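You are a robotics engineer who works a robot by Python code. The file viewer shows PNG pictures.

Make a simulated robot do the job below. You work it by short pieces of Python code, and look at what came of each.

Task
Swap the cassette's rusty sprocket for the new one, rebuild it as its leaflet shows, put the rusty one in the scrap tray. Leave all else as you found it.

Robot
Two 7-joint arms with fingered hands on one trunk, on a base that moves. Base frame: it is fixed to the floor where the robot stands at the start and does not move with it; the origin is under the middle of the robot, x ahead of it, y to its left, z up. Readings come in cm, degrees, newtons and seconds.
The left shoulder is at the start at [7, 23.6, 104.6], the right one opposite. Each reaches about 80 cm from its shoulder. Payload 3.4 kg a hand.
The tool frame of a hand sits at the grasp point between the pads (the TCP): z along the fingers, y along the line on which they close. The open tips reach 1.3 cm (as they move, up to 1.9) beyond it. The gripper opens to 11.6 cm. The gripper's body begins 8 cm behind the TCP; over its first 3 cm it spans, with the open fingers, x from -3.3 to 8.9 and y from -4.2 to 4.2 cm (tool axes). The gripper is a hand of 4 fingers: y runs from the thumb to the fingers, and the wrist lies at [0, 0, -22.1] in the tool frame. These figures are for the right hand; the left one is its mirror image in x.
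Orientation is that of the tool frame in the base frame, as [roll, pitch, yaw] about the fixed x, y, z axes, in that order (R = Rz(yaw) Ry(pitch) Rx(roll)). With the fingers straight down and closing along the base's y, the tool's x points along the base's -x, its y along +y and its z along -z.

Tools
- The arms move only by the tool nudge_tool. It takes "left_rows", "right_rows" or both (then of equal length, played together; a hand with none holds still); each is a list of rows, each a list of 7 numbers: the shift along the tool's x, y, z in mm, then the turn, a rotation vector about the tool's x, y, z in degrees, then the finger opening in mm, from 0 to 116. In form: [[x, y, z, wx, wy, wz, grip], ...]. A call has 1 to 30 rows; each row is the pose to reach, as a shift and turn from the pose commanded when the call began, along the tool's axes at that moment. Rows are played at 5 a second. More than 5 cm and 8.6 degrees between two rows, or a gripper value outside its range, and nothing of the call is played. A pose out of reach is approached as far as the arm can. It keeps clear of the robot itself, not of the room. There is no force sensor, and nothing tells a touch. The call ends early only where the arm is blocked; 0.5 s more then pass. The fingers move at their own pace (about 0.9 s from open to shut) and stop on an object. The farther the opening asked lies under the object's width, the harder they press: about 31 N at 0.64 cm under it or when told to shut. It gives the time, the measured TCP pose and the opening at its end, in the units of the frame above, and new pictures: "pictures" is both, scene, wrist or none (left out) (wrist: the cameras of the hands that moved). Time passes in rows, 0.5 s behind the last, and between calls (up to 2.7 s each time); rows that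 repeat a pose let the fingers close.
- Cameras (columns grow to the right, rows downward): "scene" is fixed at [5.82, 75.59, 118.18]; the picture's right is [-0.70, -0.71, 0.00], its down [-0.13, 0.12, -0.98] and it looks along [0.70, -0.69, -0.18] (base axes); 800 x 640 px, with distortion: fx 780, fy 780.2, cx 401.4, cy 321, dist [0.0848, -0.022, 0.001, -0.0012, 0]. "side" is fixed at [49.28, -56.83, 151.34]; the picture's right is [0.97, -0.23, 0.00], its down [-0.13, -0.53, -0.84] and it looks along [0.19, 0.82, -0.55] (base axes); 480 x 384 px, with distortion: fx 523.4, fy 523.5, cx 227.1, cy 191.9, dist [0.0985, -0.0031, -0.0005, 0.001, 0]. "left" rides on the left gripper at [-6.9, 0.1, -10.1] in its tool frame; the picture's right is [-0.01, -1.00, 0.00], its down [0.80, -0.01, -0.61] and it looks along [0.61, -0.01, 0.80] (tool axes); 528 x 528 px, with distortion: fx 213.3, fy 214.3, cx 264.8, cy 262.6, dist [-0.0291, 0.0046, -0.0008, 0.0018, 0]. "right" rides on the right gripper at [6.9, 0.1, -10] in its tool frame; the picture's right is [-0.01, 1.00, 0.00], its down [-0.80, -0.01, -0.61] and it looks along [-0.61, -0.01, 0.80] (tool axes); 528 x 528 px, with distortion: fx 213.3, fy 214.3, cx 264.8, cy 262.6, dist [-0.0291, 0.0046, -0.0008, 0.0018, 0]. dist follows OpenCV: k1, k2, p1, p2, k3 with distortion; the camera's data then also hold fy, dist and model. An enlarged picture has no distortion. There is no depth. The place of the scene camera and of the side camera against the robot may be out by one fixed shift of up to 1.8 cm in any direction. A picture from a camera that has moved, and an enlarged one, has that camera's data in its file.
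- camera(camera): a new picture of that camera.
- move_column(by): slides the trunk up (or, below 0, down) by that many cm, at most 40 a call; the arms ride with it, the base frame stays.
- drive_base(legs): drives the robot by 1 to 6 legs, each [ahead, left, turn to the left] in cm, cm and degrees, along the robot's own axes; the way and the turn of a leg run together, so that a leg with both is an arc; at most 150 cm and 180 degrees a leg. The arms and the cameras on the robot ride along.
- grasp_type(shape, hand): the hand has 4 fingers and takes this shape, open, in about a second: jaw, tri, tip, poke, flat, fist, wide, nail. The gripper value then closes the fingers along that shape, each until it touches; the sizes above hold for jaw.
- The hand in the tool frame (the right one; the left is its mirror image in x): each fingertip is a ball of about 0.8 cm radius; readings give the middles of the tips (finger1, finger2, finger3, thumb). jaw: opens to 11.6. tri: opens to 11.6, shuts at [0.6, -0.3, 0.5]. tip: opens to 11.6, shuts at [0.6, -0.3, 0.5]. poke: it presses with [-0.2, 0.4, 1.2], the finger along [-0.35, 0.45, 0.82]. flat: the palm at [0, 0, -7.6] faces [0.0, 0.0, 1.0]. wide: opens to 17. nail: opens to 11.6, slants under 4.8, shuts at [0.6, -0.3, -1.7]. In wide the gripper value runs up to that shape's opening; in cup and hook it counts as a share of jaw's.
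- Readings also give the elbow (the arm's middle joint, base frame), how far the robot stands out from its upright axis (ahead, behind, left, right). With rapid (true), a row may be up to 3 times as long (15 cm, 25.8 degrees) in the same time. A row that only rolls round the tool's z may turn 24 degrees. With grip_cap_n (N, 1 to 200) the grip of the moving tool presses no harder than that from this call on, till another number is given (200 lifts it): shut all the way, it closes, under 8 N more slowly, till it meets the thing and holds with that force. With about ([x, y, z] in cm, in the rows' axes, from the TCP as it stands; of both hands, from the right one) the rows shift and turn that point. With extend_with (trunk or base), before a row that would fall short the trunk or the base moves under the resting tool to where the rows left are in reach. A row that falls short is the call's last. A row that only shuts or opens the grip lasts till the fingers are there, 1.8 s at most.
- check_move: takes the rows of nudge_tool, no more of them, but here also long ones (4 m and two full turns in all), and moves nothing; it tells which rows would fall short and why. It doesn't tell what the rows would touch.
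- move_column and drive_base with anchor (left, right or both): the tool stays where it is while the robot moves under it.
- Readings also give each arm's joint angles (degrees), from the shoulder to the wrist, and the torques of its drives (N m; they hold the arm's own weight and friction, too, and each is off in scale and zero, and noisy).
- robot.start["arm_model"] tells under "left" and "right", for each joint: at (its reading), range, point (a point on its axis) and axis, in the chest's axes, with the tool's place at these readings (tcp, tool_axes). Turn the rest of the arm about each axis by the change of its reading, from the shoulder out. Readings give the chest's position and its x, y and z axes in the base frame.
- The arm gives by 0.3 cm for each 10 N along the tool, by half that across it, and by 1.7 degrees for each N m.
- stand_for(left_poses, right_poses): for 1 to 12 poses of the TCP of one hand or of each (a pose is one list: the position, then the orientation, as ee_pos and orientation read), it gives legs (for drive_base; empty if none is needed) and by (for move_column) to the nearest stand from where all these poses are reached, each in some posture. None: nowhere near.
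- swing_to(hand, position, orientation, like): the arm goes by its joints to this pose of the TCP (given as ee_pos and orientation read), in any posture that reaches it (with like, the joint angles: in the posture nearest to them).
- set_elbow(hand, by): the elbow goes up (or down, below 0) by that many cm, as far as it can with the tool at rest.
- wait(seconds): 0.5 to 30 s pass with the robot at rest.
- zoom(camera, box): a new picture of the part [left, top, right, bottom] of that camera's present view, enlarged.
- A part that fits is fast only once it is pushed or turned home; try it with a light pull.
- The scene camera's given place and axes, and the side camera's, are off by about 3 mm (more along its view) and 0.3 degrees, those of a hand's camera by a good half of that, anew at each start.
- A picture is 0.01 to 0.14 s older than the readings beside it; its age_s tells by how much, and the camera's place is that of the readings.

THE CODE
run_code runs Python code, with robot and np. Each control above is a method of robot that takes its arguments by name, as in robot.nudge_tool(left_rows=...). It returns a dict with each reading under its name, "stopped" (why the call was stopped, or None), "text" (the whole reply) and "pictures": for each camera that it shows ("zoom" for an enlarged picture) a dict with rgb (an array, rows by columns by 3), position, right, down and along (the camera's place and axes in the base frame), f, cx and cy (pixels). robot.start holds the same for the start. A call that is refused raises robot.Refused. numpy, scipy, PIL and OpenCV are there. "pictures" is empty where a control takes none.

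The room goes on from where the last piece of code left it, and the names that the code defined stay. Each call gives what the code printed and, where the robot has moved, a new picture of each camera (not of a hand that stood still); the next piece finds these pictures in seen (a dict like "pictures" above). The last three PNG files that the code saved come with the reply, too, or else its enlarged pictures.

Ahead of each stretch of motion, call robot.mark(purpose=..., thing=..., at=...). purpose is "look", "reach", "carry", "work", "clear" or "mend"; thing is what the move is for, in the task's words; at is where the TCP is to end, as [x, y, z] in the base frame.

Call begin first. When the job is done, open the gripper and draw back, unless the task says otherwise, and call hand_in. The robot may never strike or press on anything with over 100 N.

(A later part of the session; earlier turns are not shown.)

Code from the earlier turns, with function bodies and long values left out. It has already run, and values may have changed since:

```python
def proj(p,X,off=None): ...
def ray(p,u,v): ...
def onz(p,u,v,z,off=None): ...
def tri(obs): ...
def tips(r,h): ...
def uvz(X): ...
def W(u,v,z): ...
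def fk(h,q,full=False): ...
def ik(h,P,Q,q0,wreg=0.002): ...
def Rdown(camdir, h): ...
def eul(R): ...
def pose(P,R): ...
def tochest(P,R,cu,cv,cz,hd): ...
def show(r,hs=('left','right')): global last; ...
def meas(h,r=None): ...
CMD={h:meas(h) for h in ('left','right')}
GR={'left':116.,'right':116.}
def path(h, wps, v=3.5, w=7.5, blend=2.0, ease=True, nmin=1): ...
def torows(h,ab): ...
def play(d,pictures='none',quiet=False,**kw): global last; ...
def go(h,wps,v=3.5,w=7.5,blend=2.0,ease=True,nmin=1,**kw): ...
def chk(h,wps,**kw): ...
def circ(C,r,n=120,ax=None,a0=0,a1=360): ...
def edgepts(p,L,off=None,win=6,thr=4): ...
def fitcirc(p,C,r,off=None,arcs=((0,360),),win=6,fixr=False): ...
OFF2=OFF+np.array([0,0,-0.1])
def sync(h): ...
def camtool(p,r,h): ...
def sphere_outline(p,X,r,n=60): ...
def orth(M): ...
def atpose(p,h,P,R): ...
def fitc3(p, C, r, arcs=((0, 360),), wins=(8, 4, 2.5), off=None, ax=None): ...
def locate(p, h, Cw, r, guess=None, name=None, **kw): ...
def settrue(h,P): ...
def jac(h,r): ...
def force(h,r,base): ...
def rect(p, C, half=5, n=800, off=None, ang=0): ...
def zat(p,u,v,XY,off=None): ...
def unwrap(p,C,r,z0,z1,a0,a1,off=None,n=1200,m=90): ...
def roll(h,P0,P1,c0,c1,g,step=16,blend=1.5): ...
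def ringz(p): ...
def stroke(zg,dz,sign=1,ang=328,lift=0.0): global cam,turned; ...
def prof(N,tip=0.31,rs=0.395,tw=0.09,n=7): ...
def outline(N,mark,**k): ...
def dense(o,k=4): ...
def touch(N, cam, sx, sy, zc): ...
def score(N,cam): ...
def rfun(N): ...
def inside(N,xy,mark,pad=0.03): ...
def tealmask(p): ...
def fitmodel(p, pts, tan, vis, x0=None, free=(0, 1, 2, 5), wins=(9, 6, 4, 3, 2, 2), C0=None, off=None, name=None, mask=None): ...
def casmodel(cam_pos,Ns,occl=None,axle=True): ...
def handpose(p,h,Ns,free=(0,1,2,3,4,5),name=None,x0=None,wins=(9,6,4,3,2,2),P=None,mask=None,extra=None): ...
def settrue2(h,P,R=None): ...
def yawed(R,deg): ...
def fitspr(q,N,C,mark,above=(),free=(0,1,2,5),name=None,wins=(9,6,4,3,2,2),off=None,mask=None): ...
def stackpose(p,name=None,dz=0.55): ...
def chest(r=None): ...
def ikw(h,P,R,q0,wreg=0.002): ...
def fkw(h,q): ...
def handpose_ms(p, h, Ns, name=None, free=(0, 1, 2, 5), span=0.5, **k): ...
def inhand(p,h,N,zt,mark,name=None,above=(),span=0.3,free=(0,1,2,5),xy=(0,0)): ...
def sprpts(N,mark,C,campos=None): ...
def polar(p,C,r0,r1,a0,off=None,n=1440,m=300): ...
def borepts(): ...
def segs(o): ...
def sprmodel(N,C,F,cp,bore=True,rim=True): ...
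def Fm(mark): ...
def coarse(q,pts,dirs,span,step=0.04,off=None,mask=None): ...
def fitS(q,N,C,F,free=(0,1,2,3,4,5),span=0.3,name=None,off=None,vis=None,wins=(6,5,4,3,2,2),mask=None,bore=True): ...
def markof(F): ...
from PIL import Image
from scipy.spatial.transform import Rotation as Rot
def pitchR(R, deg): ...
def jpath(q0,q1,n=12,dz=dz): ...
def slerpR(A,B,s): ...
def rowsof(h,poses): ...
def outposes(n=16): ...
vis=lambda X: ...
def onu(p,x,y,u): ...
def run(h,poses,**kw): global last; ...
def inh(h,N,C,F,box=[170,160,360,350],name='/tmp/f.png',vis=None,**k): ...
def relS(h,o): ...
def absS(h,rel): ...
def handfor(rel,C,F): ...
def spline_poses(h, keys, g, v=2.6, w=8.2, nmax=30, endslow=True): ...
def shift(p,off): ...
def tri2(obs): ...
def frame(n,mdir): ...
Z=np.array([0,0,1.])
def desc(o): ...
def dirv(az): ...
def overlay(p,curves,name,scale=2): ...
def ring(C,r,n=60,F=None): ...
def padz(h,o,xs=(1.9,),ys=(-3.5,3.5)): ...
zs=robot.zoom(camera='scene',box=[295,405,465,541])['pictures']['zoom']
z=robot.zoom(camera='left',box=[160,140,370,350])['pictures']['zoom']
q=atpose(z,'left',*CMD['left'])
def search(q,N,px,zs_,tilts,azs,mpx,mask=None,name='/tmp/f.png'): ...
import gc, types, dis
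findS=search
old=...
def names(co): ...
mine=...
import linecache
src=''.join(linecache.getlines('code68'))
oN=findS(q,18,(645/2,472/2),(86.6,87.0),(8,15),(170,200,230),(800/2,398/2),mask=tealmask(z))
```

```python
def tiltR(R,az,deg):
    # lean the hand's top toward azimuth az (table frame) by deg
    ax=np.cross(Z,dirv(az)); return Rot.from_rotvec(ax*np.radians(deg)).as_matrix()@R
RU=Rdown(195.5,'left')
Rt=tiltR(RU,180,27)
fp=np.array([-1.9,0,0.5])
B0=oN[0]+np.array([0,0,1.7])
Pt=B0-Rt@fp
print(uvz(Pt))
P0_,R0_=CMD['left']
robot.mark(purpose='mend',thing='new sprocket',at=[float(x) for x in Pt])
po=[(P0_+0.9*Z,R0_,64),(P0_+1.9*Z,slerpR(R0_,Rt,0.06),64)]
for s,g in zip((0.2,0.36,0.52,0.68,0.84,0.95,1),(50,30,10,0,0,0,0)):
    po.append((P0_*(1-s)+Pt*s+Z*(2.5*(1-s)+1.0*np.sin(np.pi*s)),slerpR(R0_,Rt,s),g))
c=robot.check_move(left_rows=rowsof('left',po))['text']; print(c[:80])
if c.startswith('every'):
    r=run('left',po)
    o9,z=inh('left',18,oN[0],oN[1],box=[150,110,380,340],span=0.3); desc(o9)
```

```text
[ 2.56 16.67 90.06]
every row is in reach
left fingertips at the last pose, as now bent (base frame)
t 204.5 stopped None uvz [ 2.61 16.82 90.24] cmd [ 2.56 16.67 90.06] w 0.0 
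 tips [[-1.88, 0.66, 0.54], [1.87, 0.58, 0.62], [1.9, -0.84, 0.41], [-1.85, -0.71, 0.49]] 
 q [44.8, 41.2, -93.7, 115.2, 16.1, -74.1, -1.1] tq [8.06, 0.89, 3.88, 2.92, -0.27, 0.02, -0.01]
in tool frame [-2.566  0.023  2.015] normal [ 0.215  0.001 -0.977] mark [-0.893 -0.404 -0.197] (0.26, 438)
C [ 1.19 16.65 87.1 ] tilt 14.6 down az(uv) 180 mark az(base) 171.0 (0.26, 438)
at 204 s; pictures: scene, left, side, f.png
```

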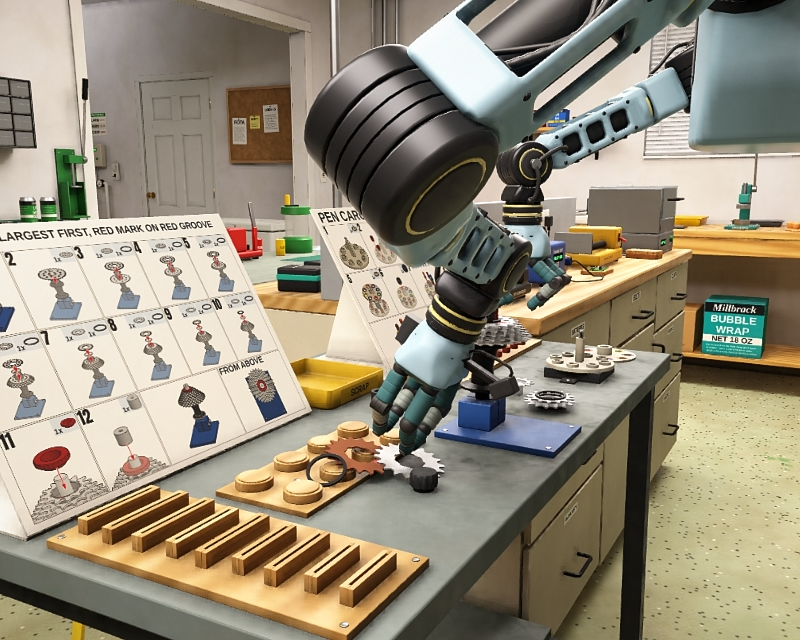

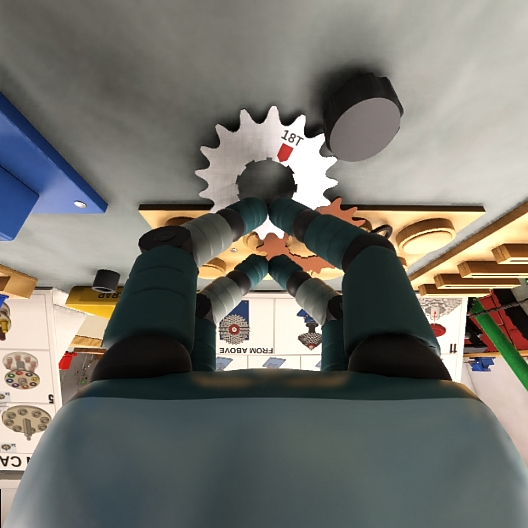

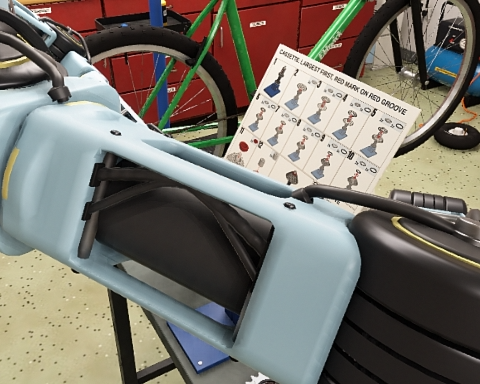

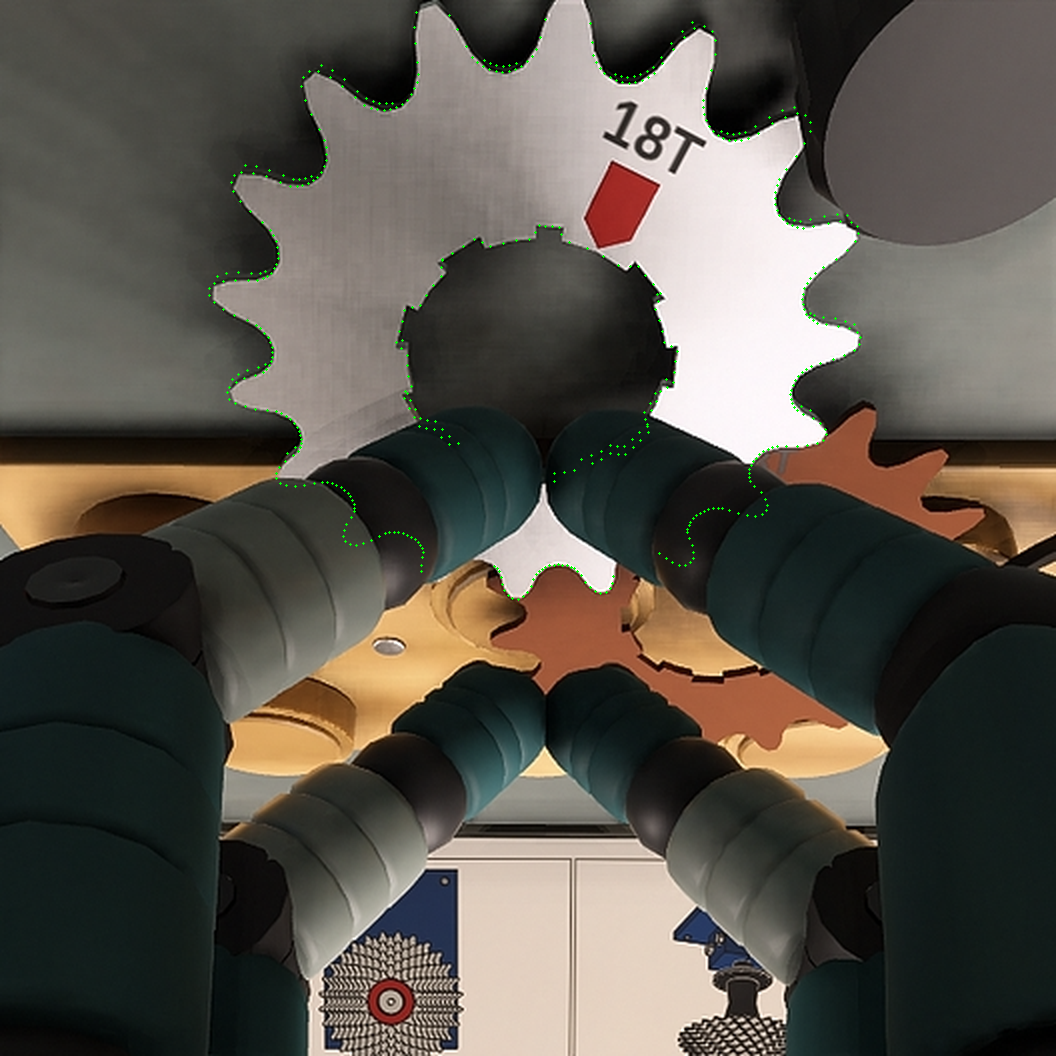

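```python
def atball(u,v,z,t,g=0):
    R=tiltR(RU,180,t); return (W(u,v,z)-R@fp,R,g)
po=[atball(1.17,16.65,88.1,27),atball(1.15,16.65,87.65,27),atball(1.1,16.5,87.5,27),atball(0.95,15.95,87.42,26),atball(0.75,15.3,87.33,24),atball(0.55,14.65,87.24,21),atball(0.38,14.05,87.15,18),atball(0.22,13.55,87.12,16),atball(0.1,13.2,87.1,15),atball(0.1,13.15,87.15,15),atball(0.2,13.35,88.0,12),atball(0.0,13.6,89.0,8,20),atball(-0.8,13.7,89.6,5,50)]
robot.mark(purpose='mend',thing='new sprocket',at=[float(x) for x in po[-1][0]])
r=run('left',po)
zs=robot.zoom(camera='scene',box=[295,405,465,541])['pictures']['zoom']; Image.fromarray(zs['rgb']).save('/tmp/zs.png')
z=robot.zoom(camera='left',box=[140,110,390,360])['pictures']['zoom']; Image.fromarray(z['rgb']).save('/tmp/z.png')
```

```text
t 207.7 stopped None uvz [ 1.18 13.76 90.37] cmd [ 1.05 13.7  90.26] w 4.91 
 tips [[-1.91, 3.19, 0.5], [1.84, 3.22, 0.54], [1.9, -3.22, 0.56], [-1.88, -3.27, 0.43]] 
 q [49.4, 33.3, -87.5, 105.0, 46.8, -78.5, -13.9] tq [8.62, 0.98, 4.58, 2.31, 0.02, 0.13, -0.04]
at 208 s; pictures: scene, left, side, zs.png, z.png
```

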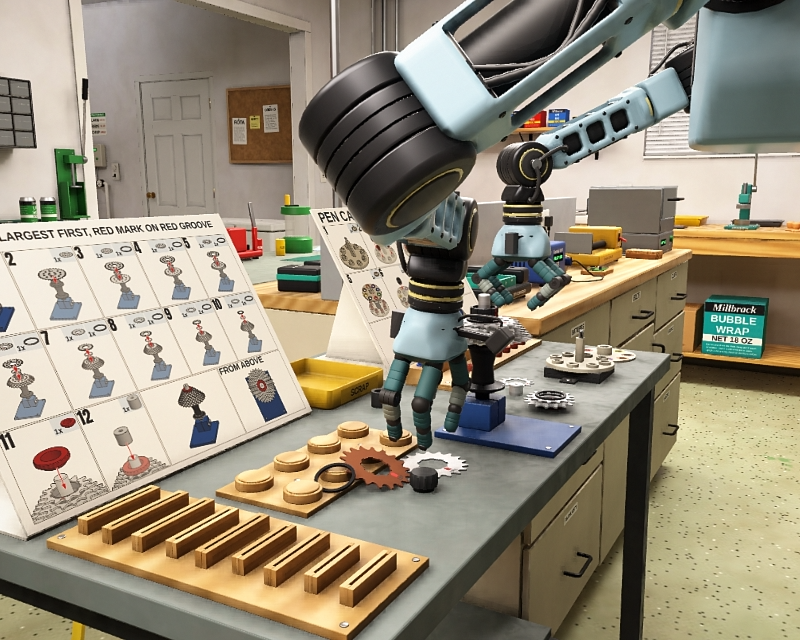

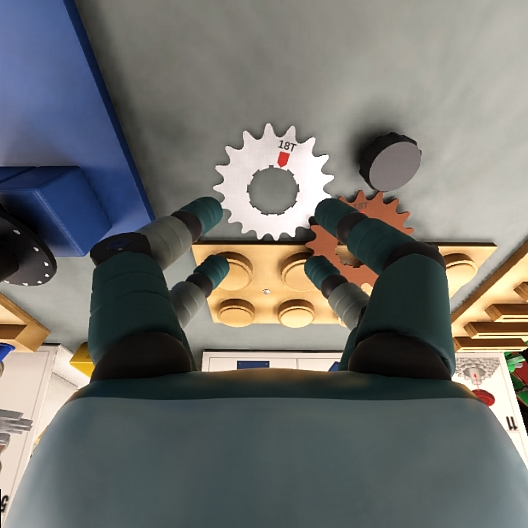

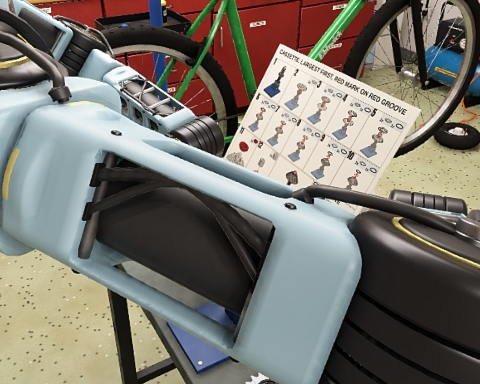

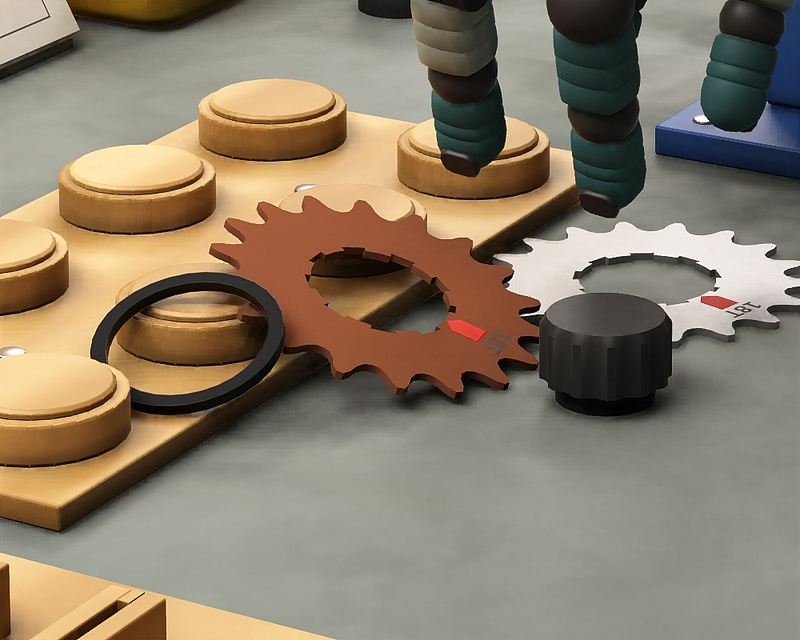

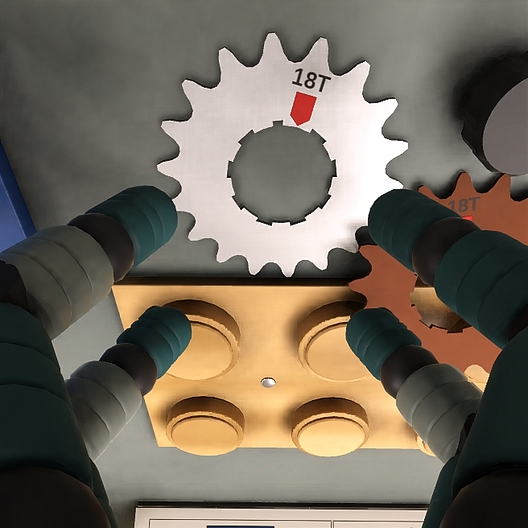

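```python
z=robot.zoom(camera='left',box=[195,110,355,270])['pictures']['zoom']; q=atpose(z,'left',*CMD['left'])
c_=proj(q,np.array([W(-0.6,14,86.2)])); print(c_)
oN=findS(q,18,((273.5-195)*3.3,(191-110)*3.3),(86.2,),(0,),(180,),((284-195)*3.3,(159-110)*3.3),mask=tealmask(z))
qs=shift(zs,OFF2)
oRs=findS(qs,18,(382,287),(87.3,),(18,24),(170,185),(468,329),mask=np.zeros(zs['rgb'].shape[:2],bool),name='/tmp/f2.png')
```

```text
[[251.115 260.258]]
C [-0.29 14.13 86.2 ] tilt 0.5 down az(uv) 309 mark az(base) 181.4 (0.26, 587)
C [ 3.01 20.64 87.5 ] tilt 18.2 down az(uv) 181 mark az(base) 205.4 (0.25, 709)
at 208 s; pictures: f.png, f2.png
```

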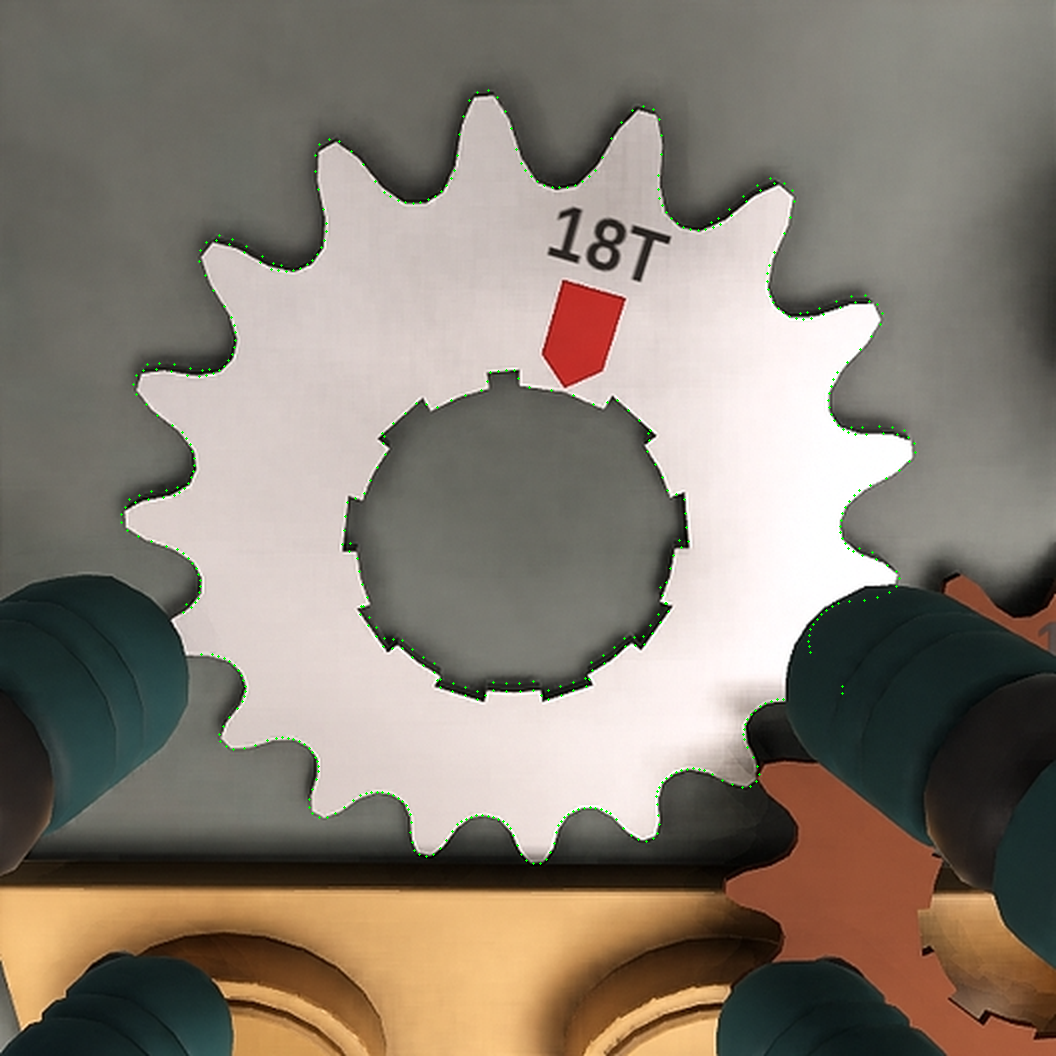

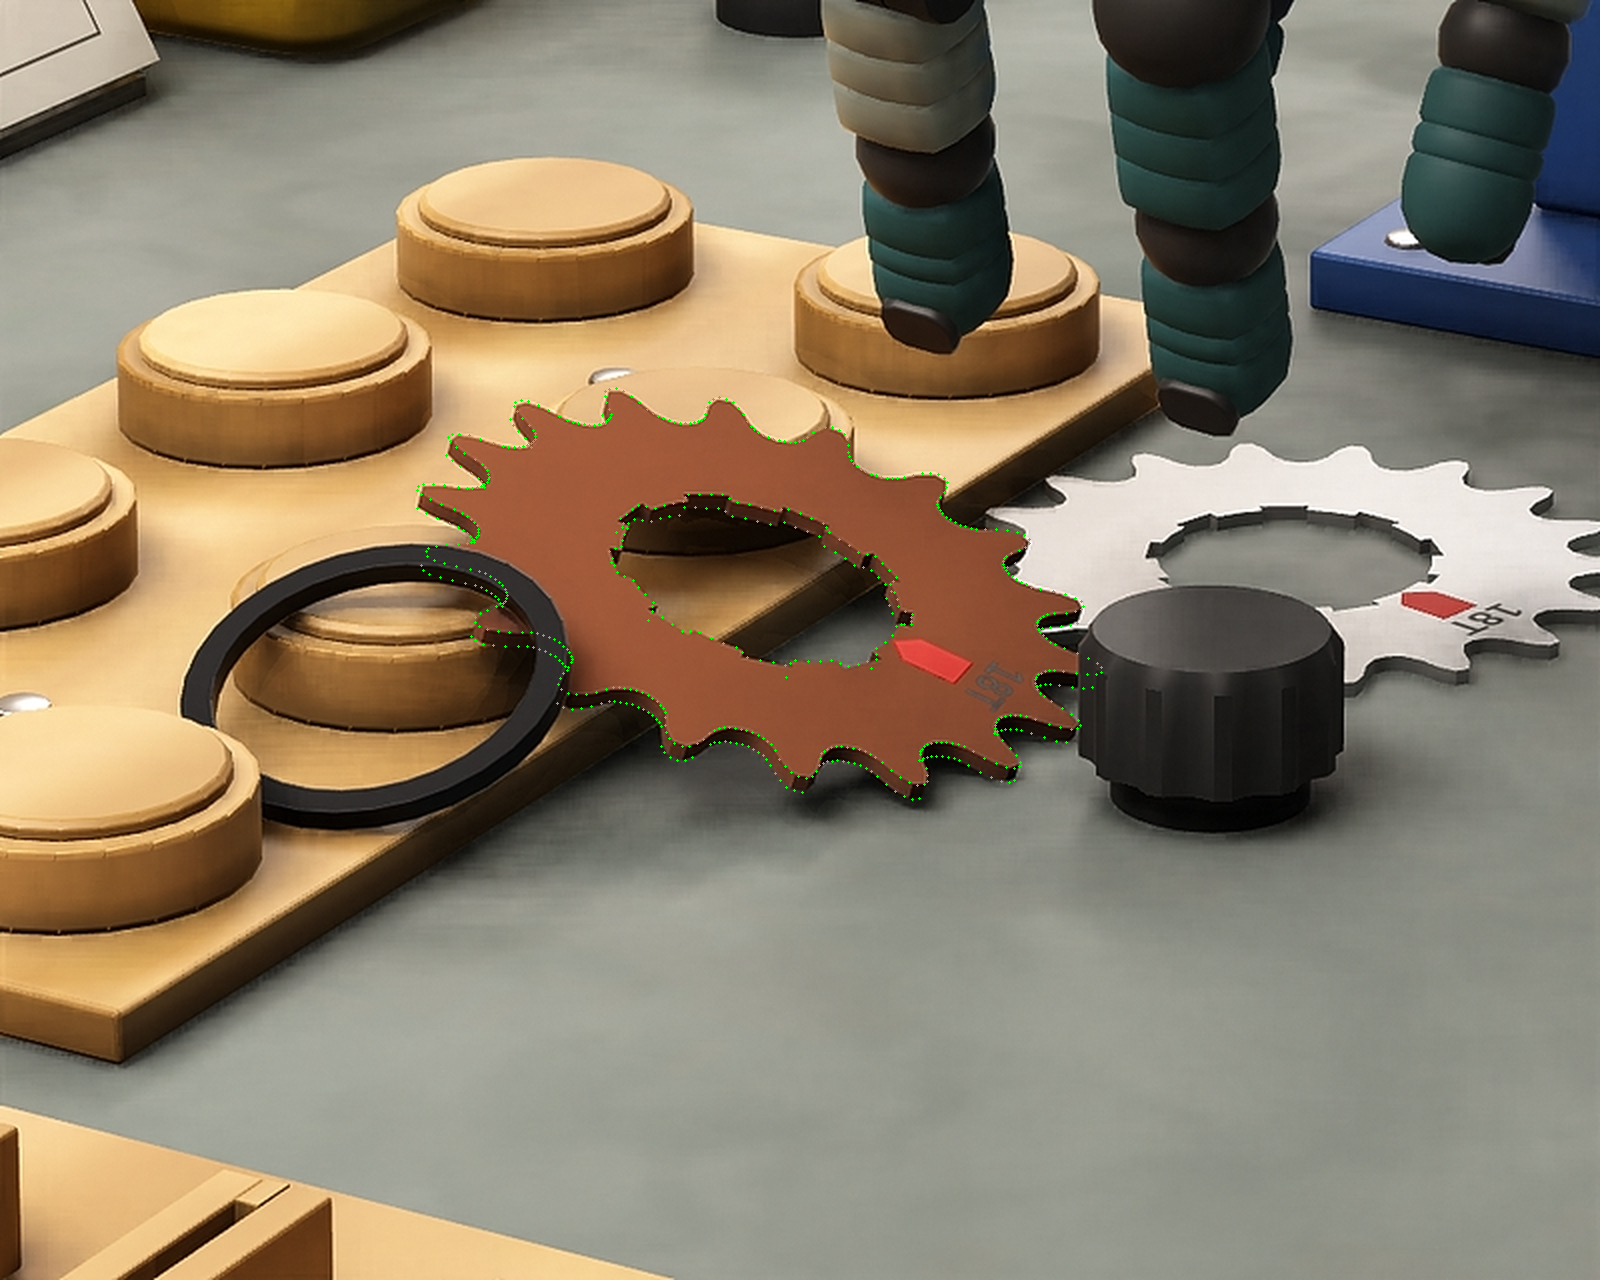

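```python
robot.mark(purpose='mend',thing='new sprocket',at=[float(x) for x in W(-3,13.1,88.5)])
r=robot.grasp_type(shape='nail',hand='left'); last=r; GR['left']=116
print(r['left_fingertips'])
TBp=np.array(r['left_joint torques'])
fpn=np.array([-1.9,0,-1.7])
def atn(u,v,z,t,g=0):
    R=tiltR(RU,180,t); return (W(u,v,z)-R@fpn,R,g)
po=[atn(-0.7,13.8,91.4,7),atn(-0.6,13.9,90.7,9),atn(-0.5,14,89.9,11),atn(-0.5,14.05,89.1,12),atn(-0.5,14.05,88.3,12),atn(-0.5,14.05,87.6,12),atn(-0.55,14.05,87.15,12),atn(-0.7,14.0,86.9,12)]
r=run('left',po,grip_cap_n=10)
print(force('left',r,TBp))
z=robot.zoom(camera='left',box=[165,130,365,330])['pictures']['zoom']; q=atpose(z,'left',*CMD['left'])
o=fitS(q,18,oN[0],oN[1],span=0.3,name='/tmp/f.png',mask=tealmask(z)); desc(o)
```

```text
[[-1.87, 6.44, 0.5], [1.89, 6.48, 0.52], [1.93, -6.52, 0.49], [-1.81, -6.65, 0.51]]
t 210.7 stopped None uvz [ 1.63 13.69 87.15] cmd [ 1.51 14.   85.63] w 6.95 
 tips [[-1.88, 4.6, -0.21], [1.86, 4.41, -0.01], [1.87, -5.73, 0.43], [-1.85, -4.82, -0.23]] 
 q [46.1, 31.8, -90.7, 101.7, 35.5, -74.1, -10.0] tq [-1.24, 4.71, -3.44, -4.09, 1.83, 0.34, 0.37]
[  1.15  -0.92 -34.61  -0.25   0.14   0.38]
C [-0.26 14.24 86.45] tilt 1.2 down az(uv) 8 mark az(base) 180.7 (0.5, 166)
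at 211 s; pictures: scene, left, side, f.png
```

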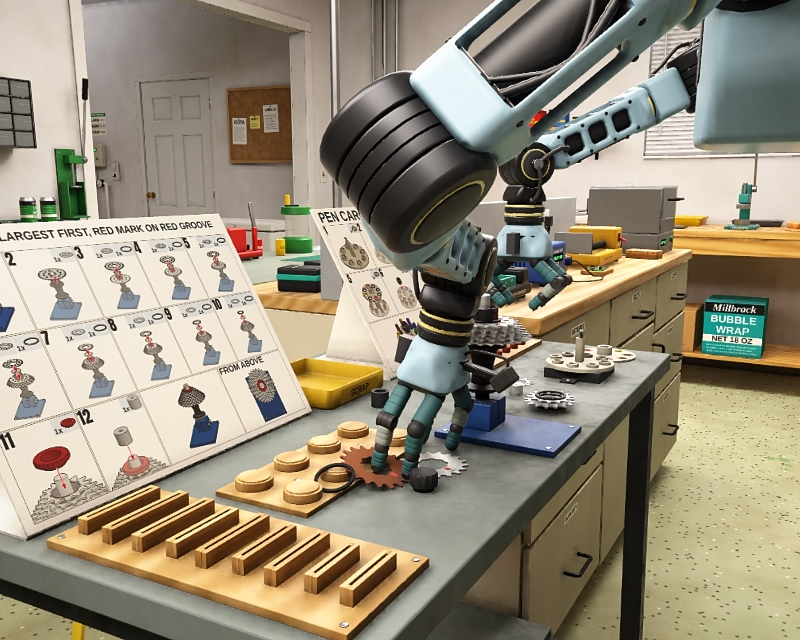

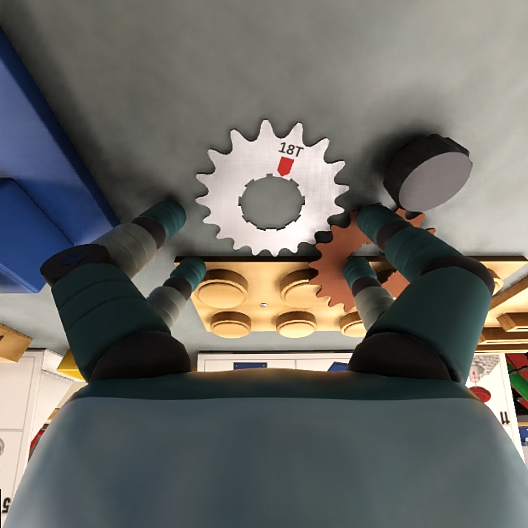

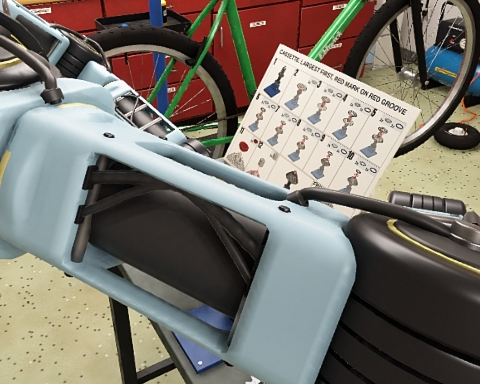

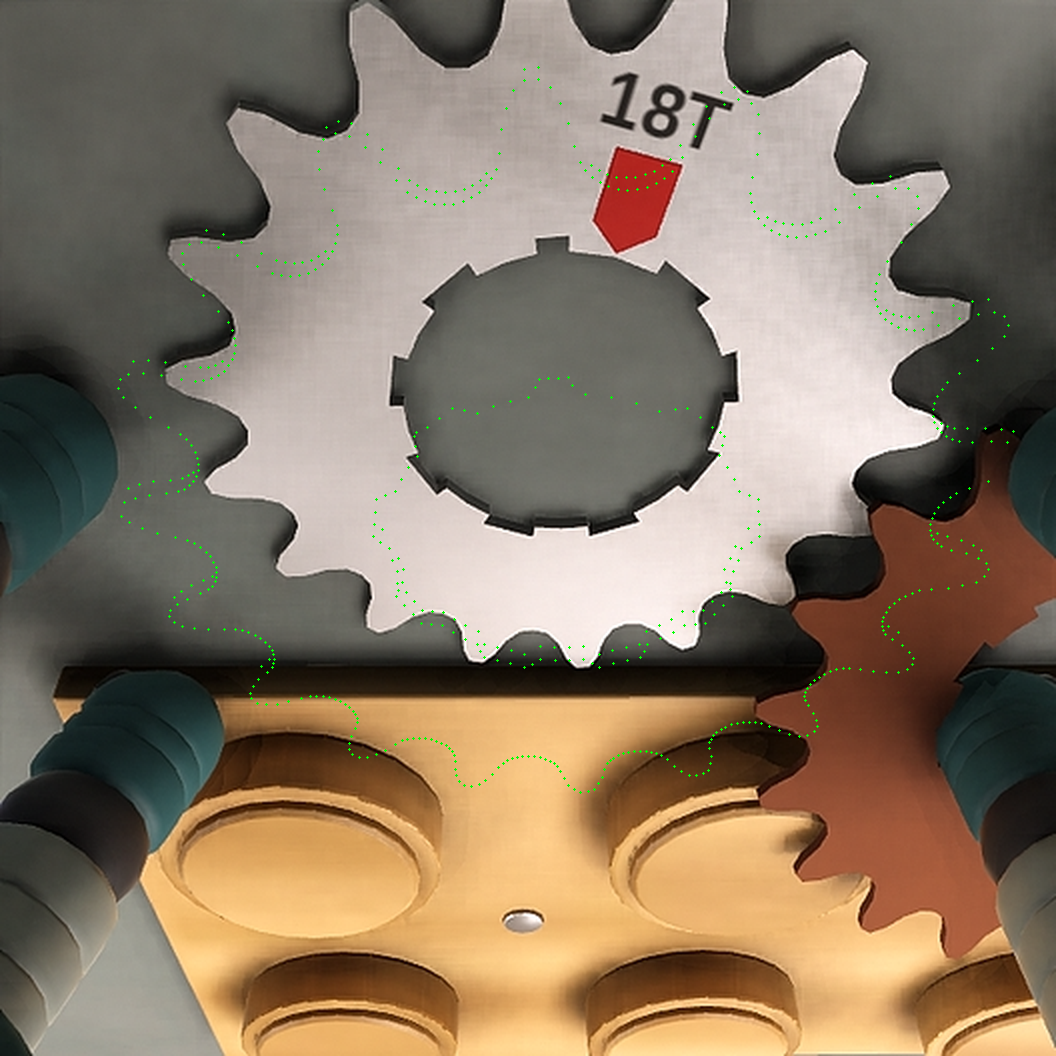

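```python
P0_,R0_=CMD['left']
robot.mark(purpose='mend',thing='new sprocket',at=[float(x) for x in P0_+4.6*Z])
r=run('left',[(P0_+1.6*Z,R0_,84),(P0_+2.9*Z,R0_,90),(P0_+3.9*Z,R0_,90),(P0_+4.6*Z,R0_,90)],grip_cap_n=200)
r=run('left',[(P0_+4.6*Z,R0_,0),(P0_+4.0*Z,R0_,0),(P0_+3.2*Z,R0_,0)])
print(force('left',r,TBp))
z=robot.zoom(camera='left',box=[165,100,365,300])['pictures']['zoom']; q=atpose(z,'left',*CMD['left'])
o=fitS(q,18,oN[0],oN[1],span=0.3,name='/tmp/f.png',mask=tealmask(z)); desc(o)
zs=robot.zoom(camera='scene',box=[295,405,465,541])['pictures']['zoom']; Image.fromarray(zs['rgb']).save('/tmp/zs.png')
```

```text
t 212.1 stopped None uvz [ 1.7  14.03 90.38] cmd [ 1.51 14.   90.23] w 8.92 
 tips [[-1.81, 5.29, 0.5], [1.88, 5.37, 0.48], [1.87, -5.28, 0.35], [-1.91, -5.29, 0.45]] 
 q [49.2, 34.8, -90.2, 108.6, 38.1, -77.1, -9.0] tq [8.79, 0.87, 4.23, 2.77, -0.12, 0.07, -0.03]
t 216.1 stopped None uvz [ 1.53 14.06 88.95] cmd [ 1.51 14.   88.83] w 0.0 
 tips [[-1.94, 0.68, -1.84], [1.88, 0.5, -1.85], [1.89, -0.35, -1.87], [-1.88, -0.32, -1.87]] 
 q [48.1, 34.1, -90.8, 106.4, 36.9, -75.4, -9.1] tq [8.37, 1.13, 4.17, 2.48, -0.18, 0.14, -0.04]
[ 0.64  0.16 -1.94 -0.03 -0.07 -0.05]
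C [-0.35 14.09 86.14] tilt 0.0 down az(uv) 277 mark az(base) 181.2 (0.25, 531)
at 216 s; pictures: scene, left, side, f.png, zs.png
```

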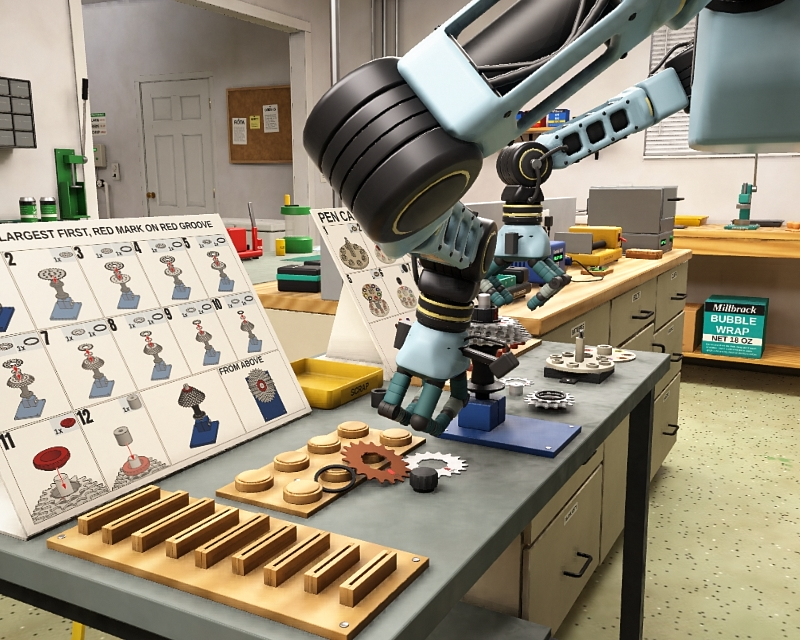

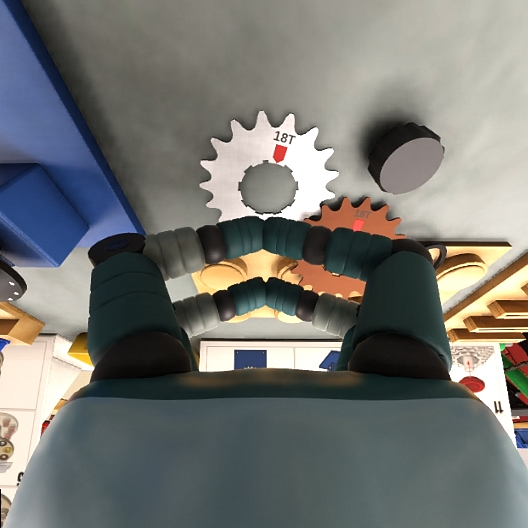

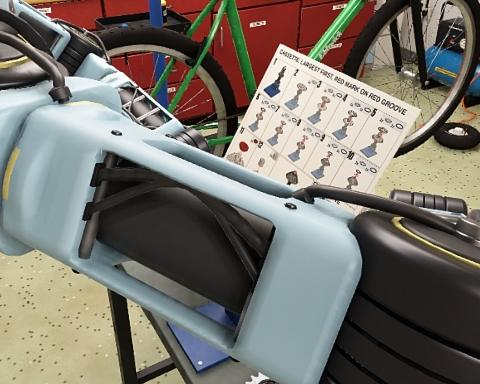

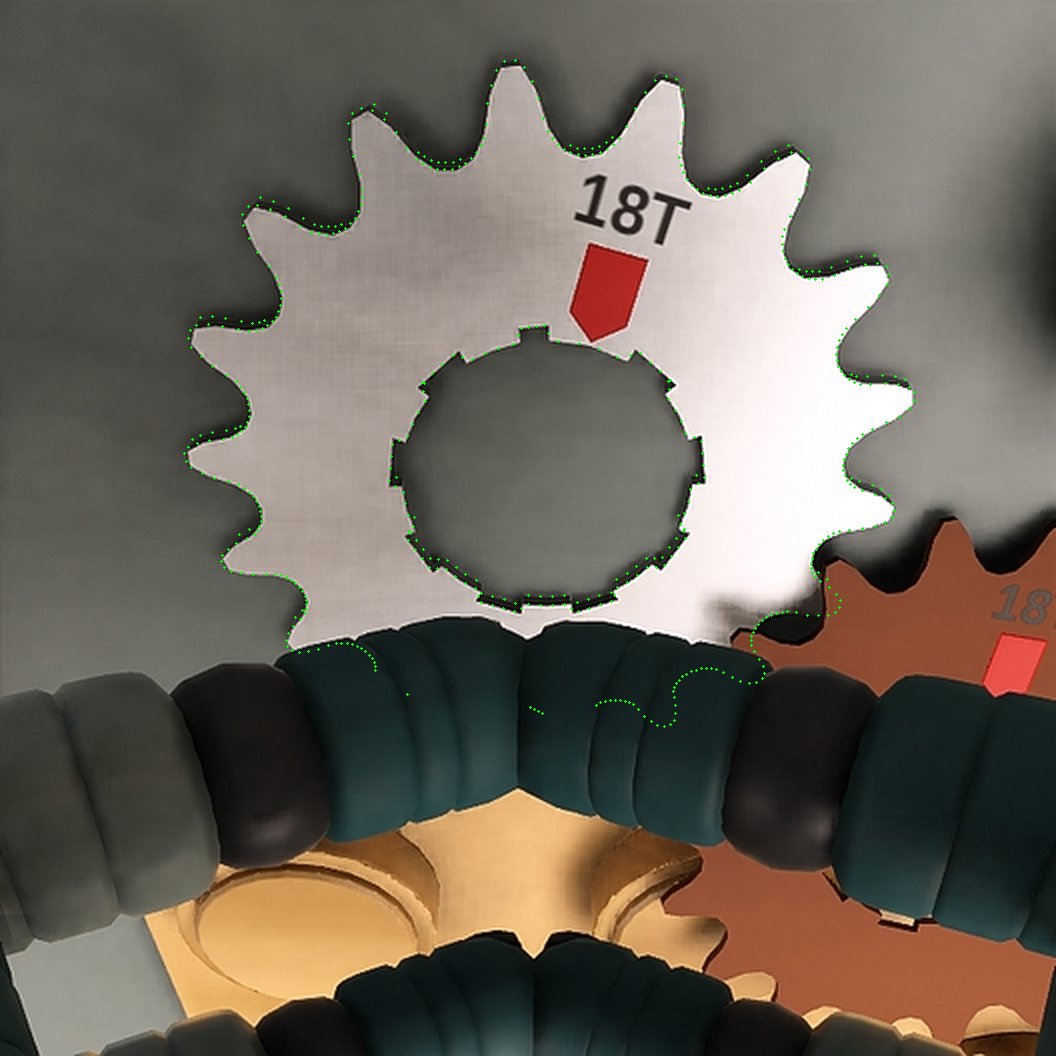

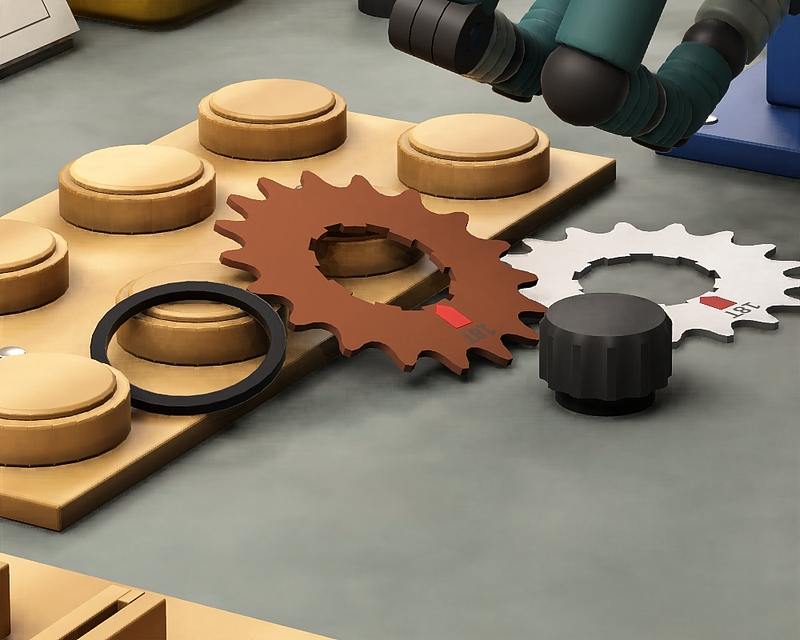

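```python
fpn=np.array([-1.9,0,-1.82])
po=[atn(-0.5,14.08,89.3,16,12),atn(-0.4,14.08,88.4,20,12),atn(-0.4,14.08,87.7,20,12),atn(-0.4,14.08,87.2,20,12),atn(-0.45,14.08,86.86,20,12)]
robot.mark(purpose='mend',thing='new sprocket',at=[float(x) for x in po[-1][0]])
r=run('left',po,grip_cap_n=200)
print(force('left',r,TBp))
z=robot.zoom(camera='left',box=[165,100,365,300])['pictures']['zoom']; q=atpose(z,'left',*CMD['left'])
o=fitS(q,18,o[0],o[1],span=0.3,name='/tmp/f.png',mask=tealmask(z)); desc(o)
zs=robot.zoom(camera='scene',box=[360,410,480,506])['pictures']['zoom']; Image.fromarray(zs['rgb']).save('/tmp/zs.png')
```

```text
t 217.4 stopped None uvz [ 2.01 14.03 86.02] cmd [ 1.96 14.08 85.8 ] w 1.15 
 tips [[-1.95, 1.43, -1.68], [1.96, 1.44, -1.67], [1.89, -1.42, -1.7], [-1.91, -1.43, -1.67]] 
 q [44.2, 33.1, -94.2, 103.7, 23.1, -71.0, -3.4] tq [7.2, 0.32, 3.31, 2.41, 0.03, 0.16, -0.04]
[-0.06 -0.8  -3.52  0.07 -0.13 -0.04]
C [-0.37 14.12 86.01] tilt 0.0 down az(uv) 314 mark az(base) 181.2 (0.27, 449)
at 217 s; pictures: scene, left, side, f.png, zs.png
```

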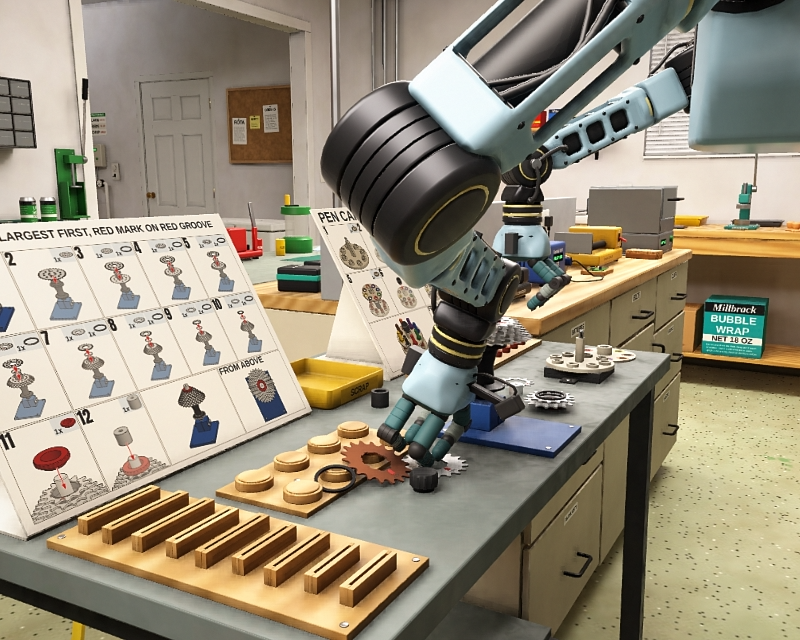

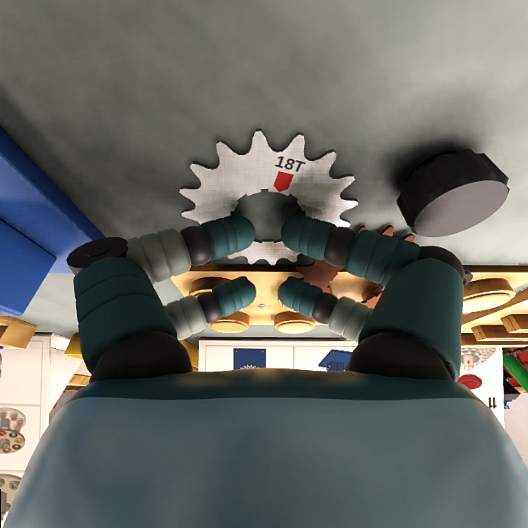

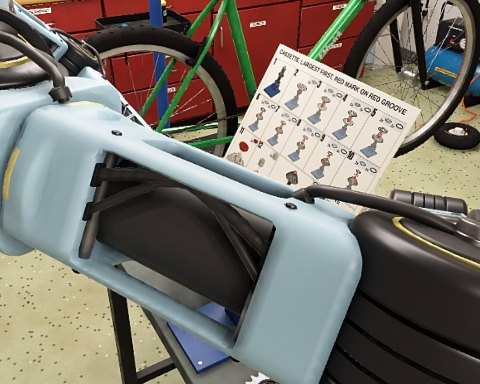

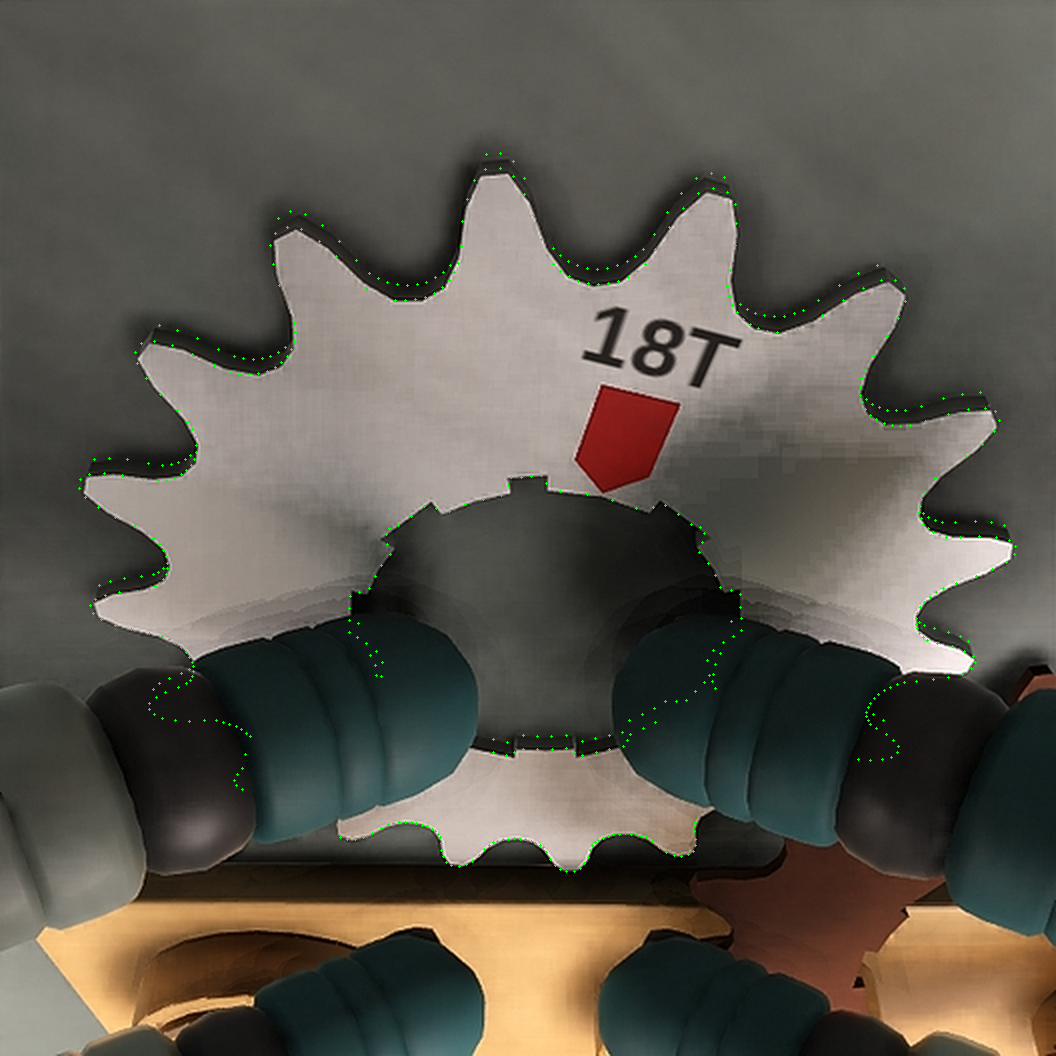

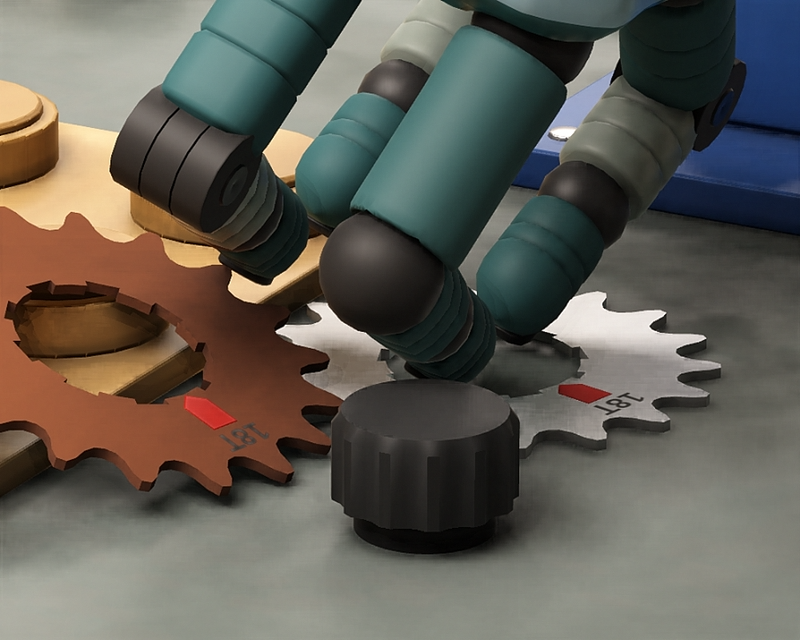

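```python
fpn=np.array([-1.9,0,-1.72])
po=[atn(-0.6,14.05,86.75,20,6),atn(-1.1,13.85,86.75,20,6),atn(-1.7,13.6,86.75,20,6),atn(-2.4,13.3,86.75,20,6),atn(-3.1,13.05,86.75,20,6),atn(-3.7,12.85,86.75,20,6),atn(-4.1,12.7,86.75,20,6),atn(-4.1,12.7,86.8,20,6),atn(-4.0,12.75,87.7,17,6),atn(-4.2,12.9,88.9,10,30),atn(-4.6,13.0,89.9,4,59),atn(-4.9,13.0,90.2,0,59)]
robot.mark(purpose='mend',thing='new sprocket',at=[float(x) for x in po[-1][0]])
r=run('left',po)
z=robot.zoom(camera='left',box=[165,130,365,330])['pictures']['zoom']; q=atpose(z,'left',*CMD['left'])
o=fitS(q,18,W(-3,13.1,86.16),Fm(181),span=0.9,name='/tmp/f.png',mask=tealmask(z)); desc(o)
```

```text
t 220.4 stopped None uvz [-2.91 13.11 88.55] cmd [-3.   13.   88.48] w 5.89 
 tips [[-1.83, 3.63, -0.69], [1.85, 3.75, -0.75], [1.9, -3.73, -0.69], [-1.81, -3.7, -0.68]] 
 q [46.6, 32.2, -89.1, 105.3, 48.0, -79.0, -12.1] tq [8.81, -0.03, 4.15, 2.52, 0.06, 0.02, -0.04]
C [-2.86 12.9  86.21] tilt 0.3 down az(uv) 348 mark az(base) 183.6 (0.25, 630)
at 220 s; pictures: scene, left, side, f.png
```

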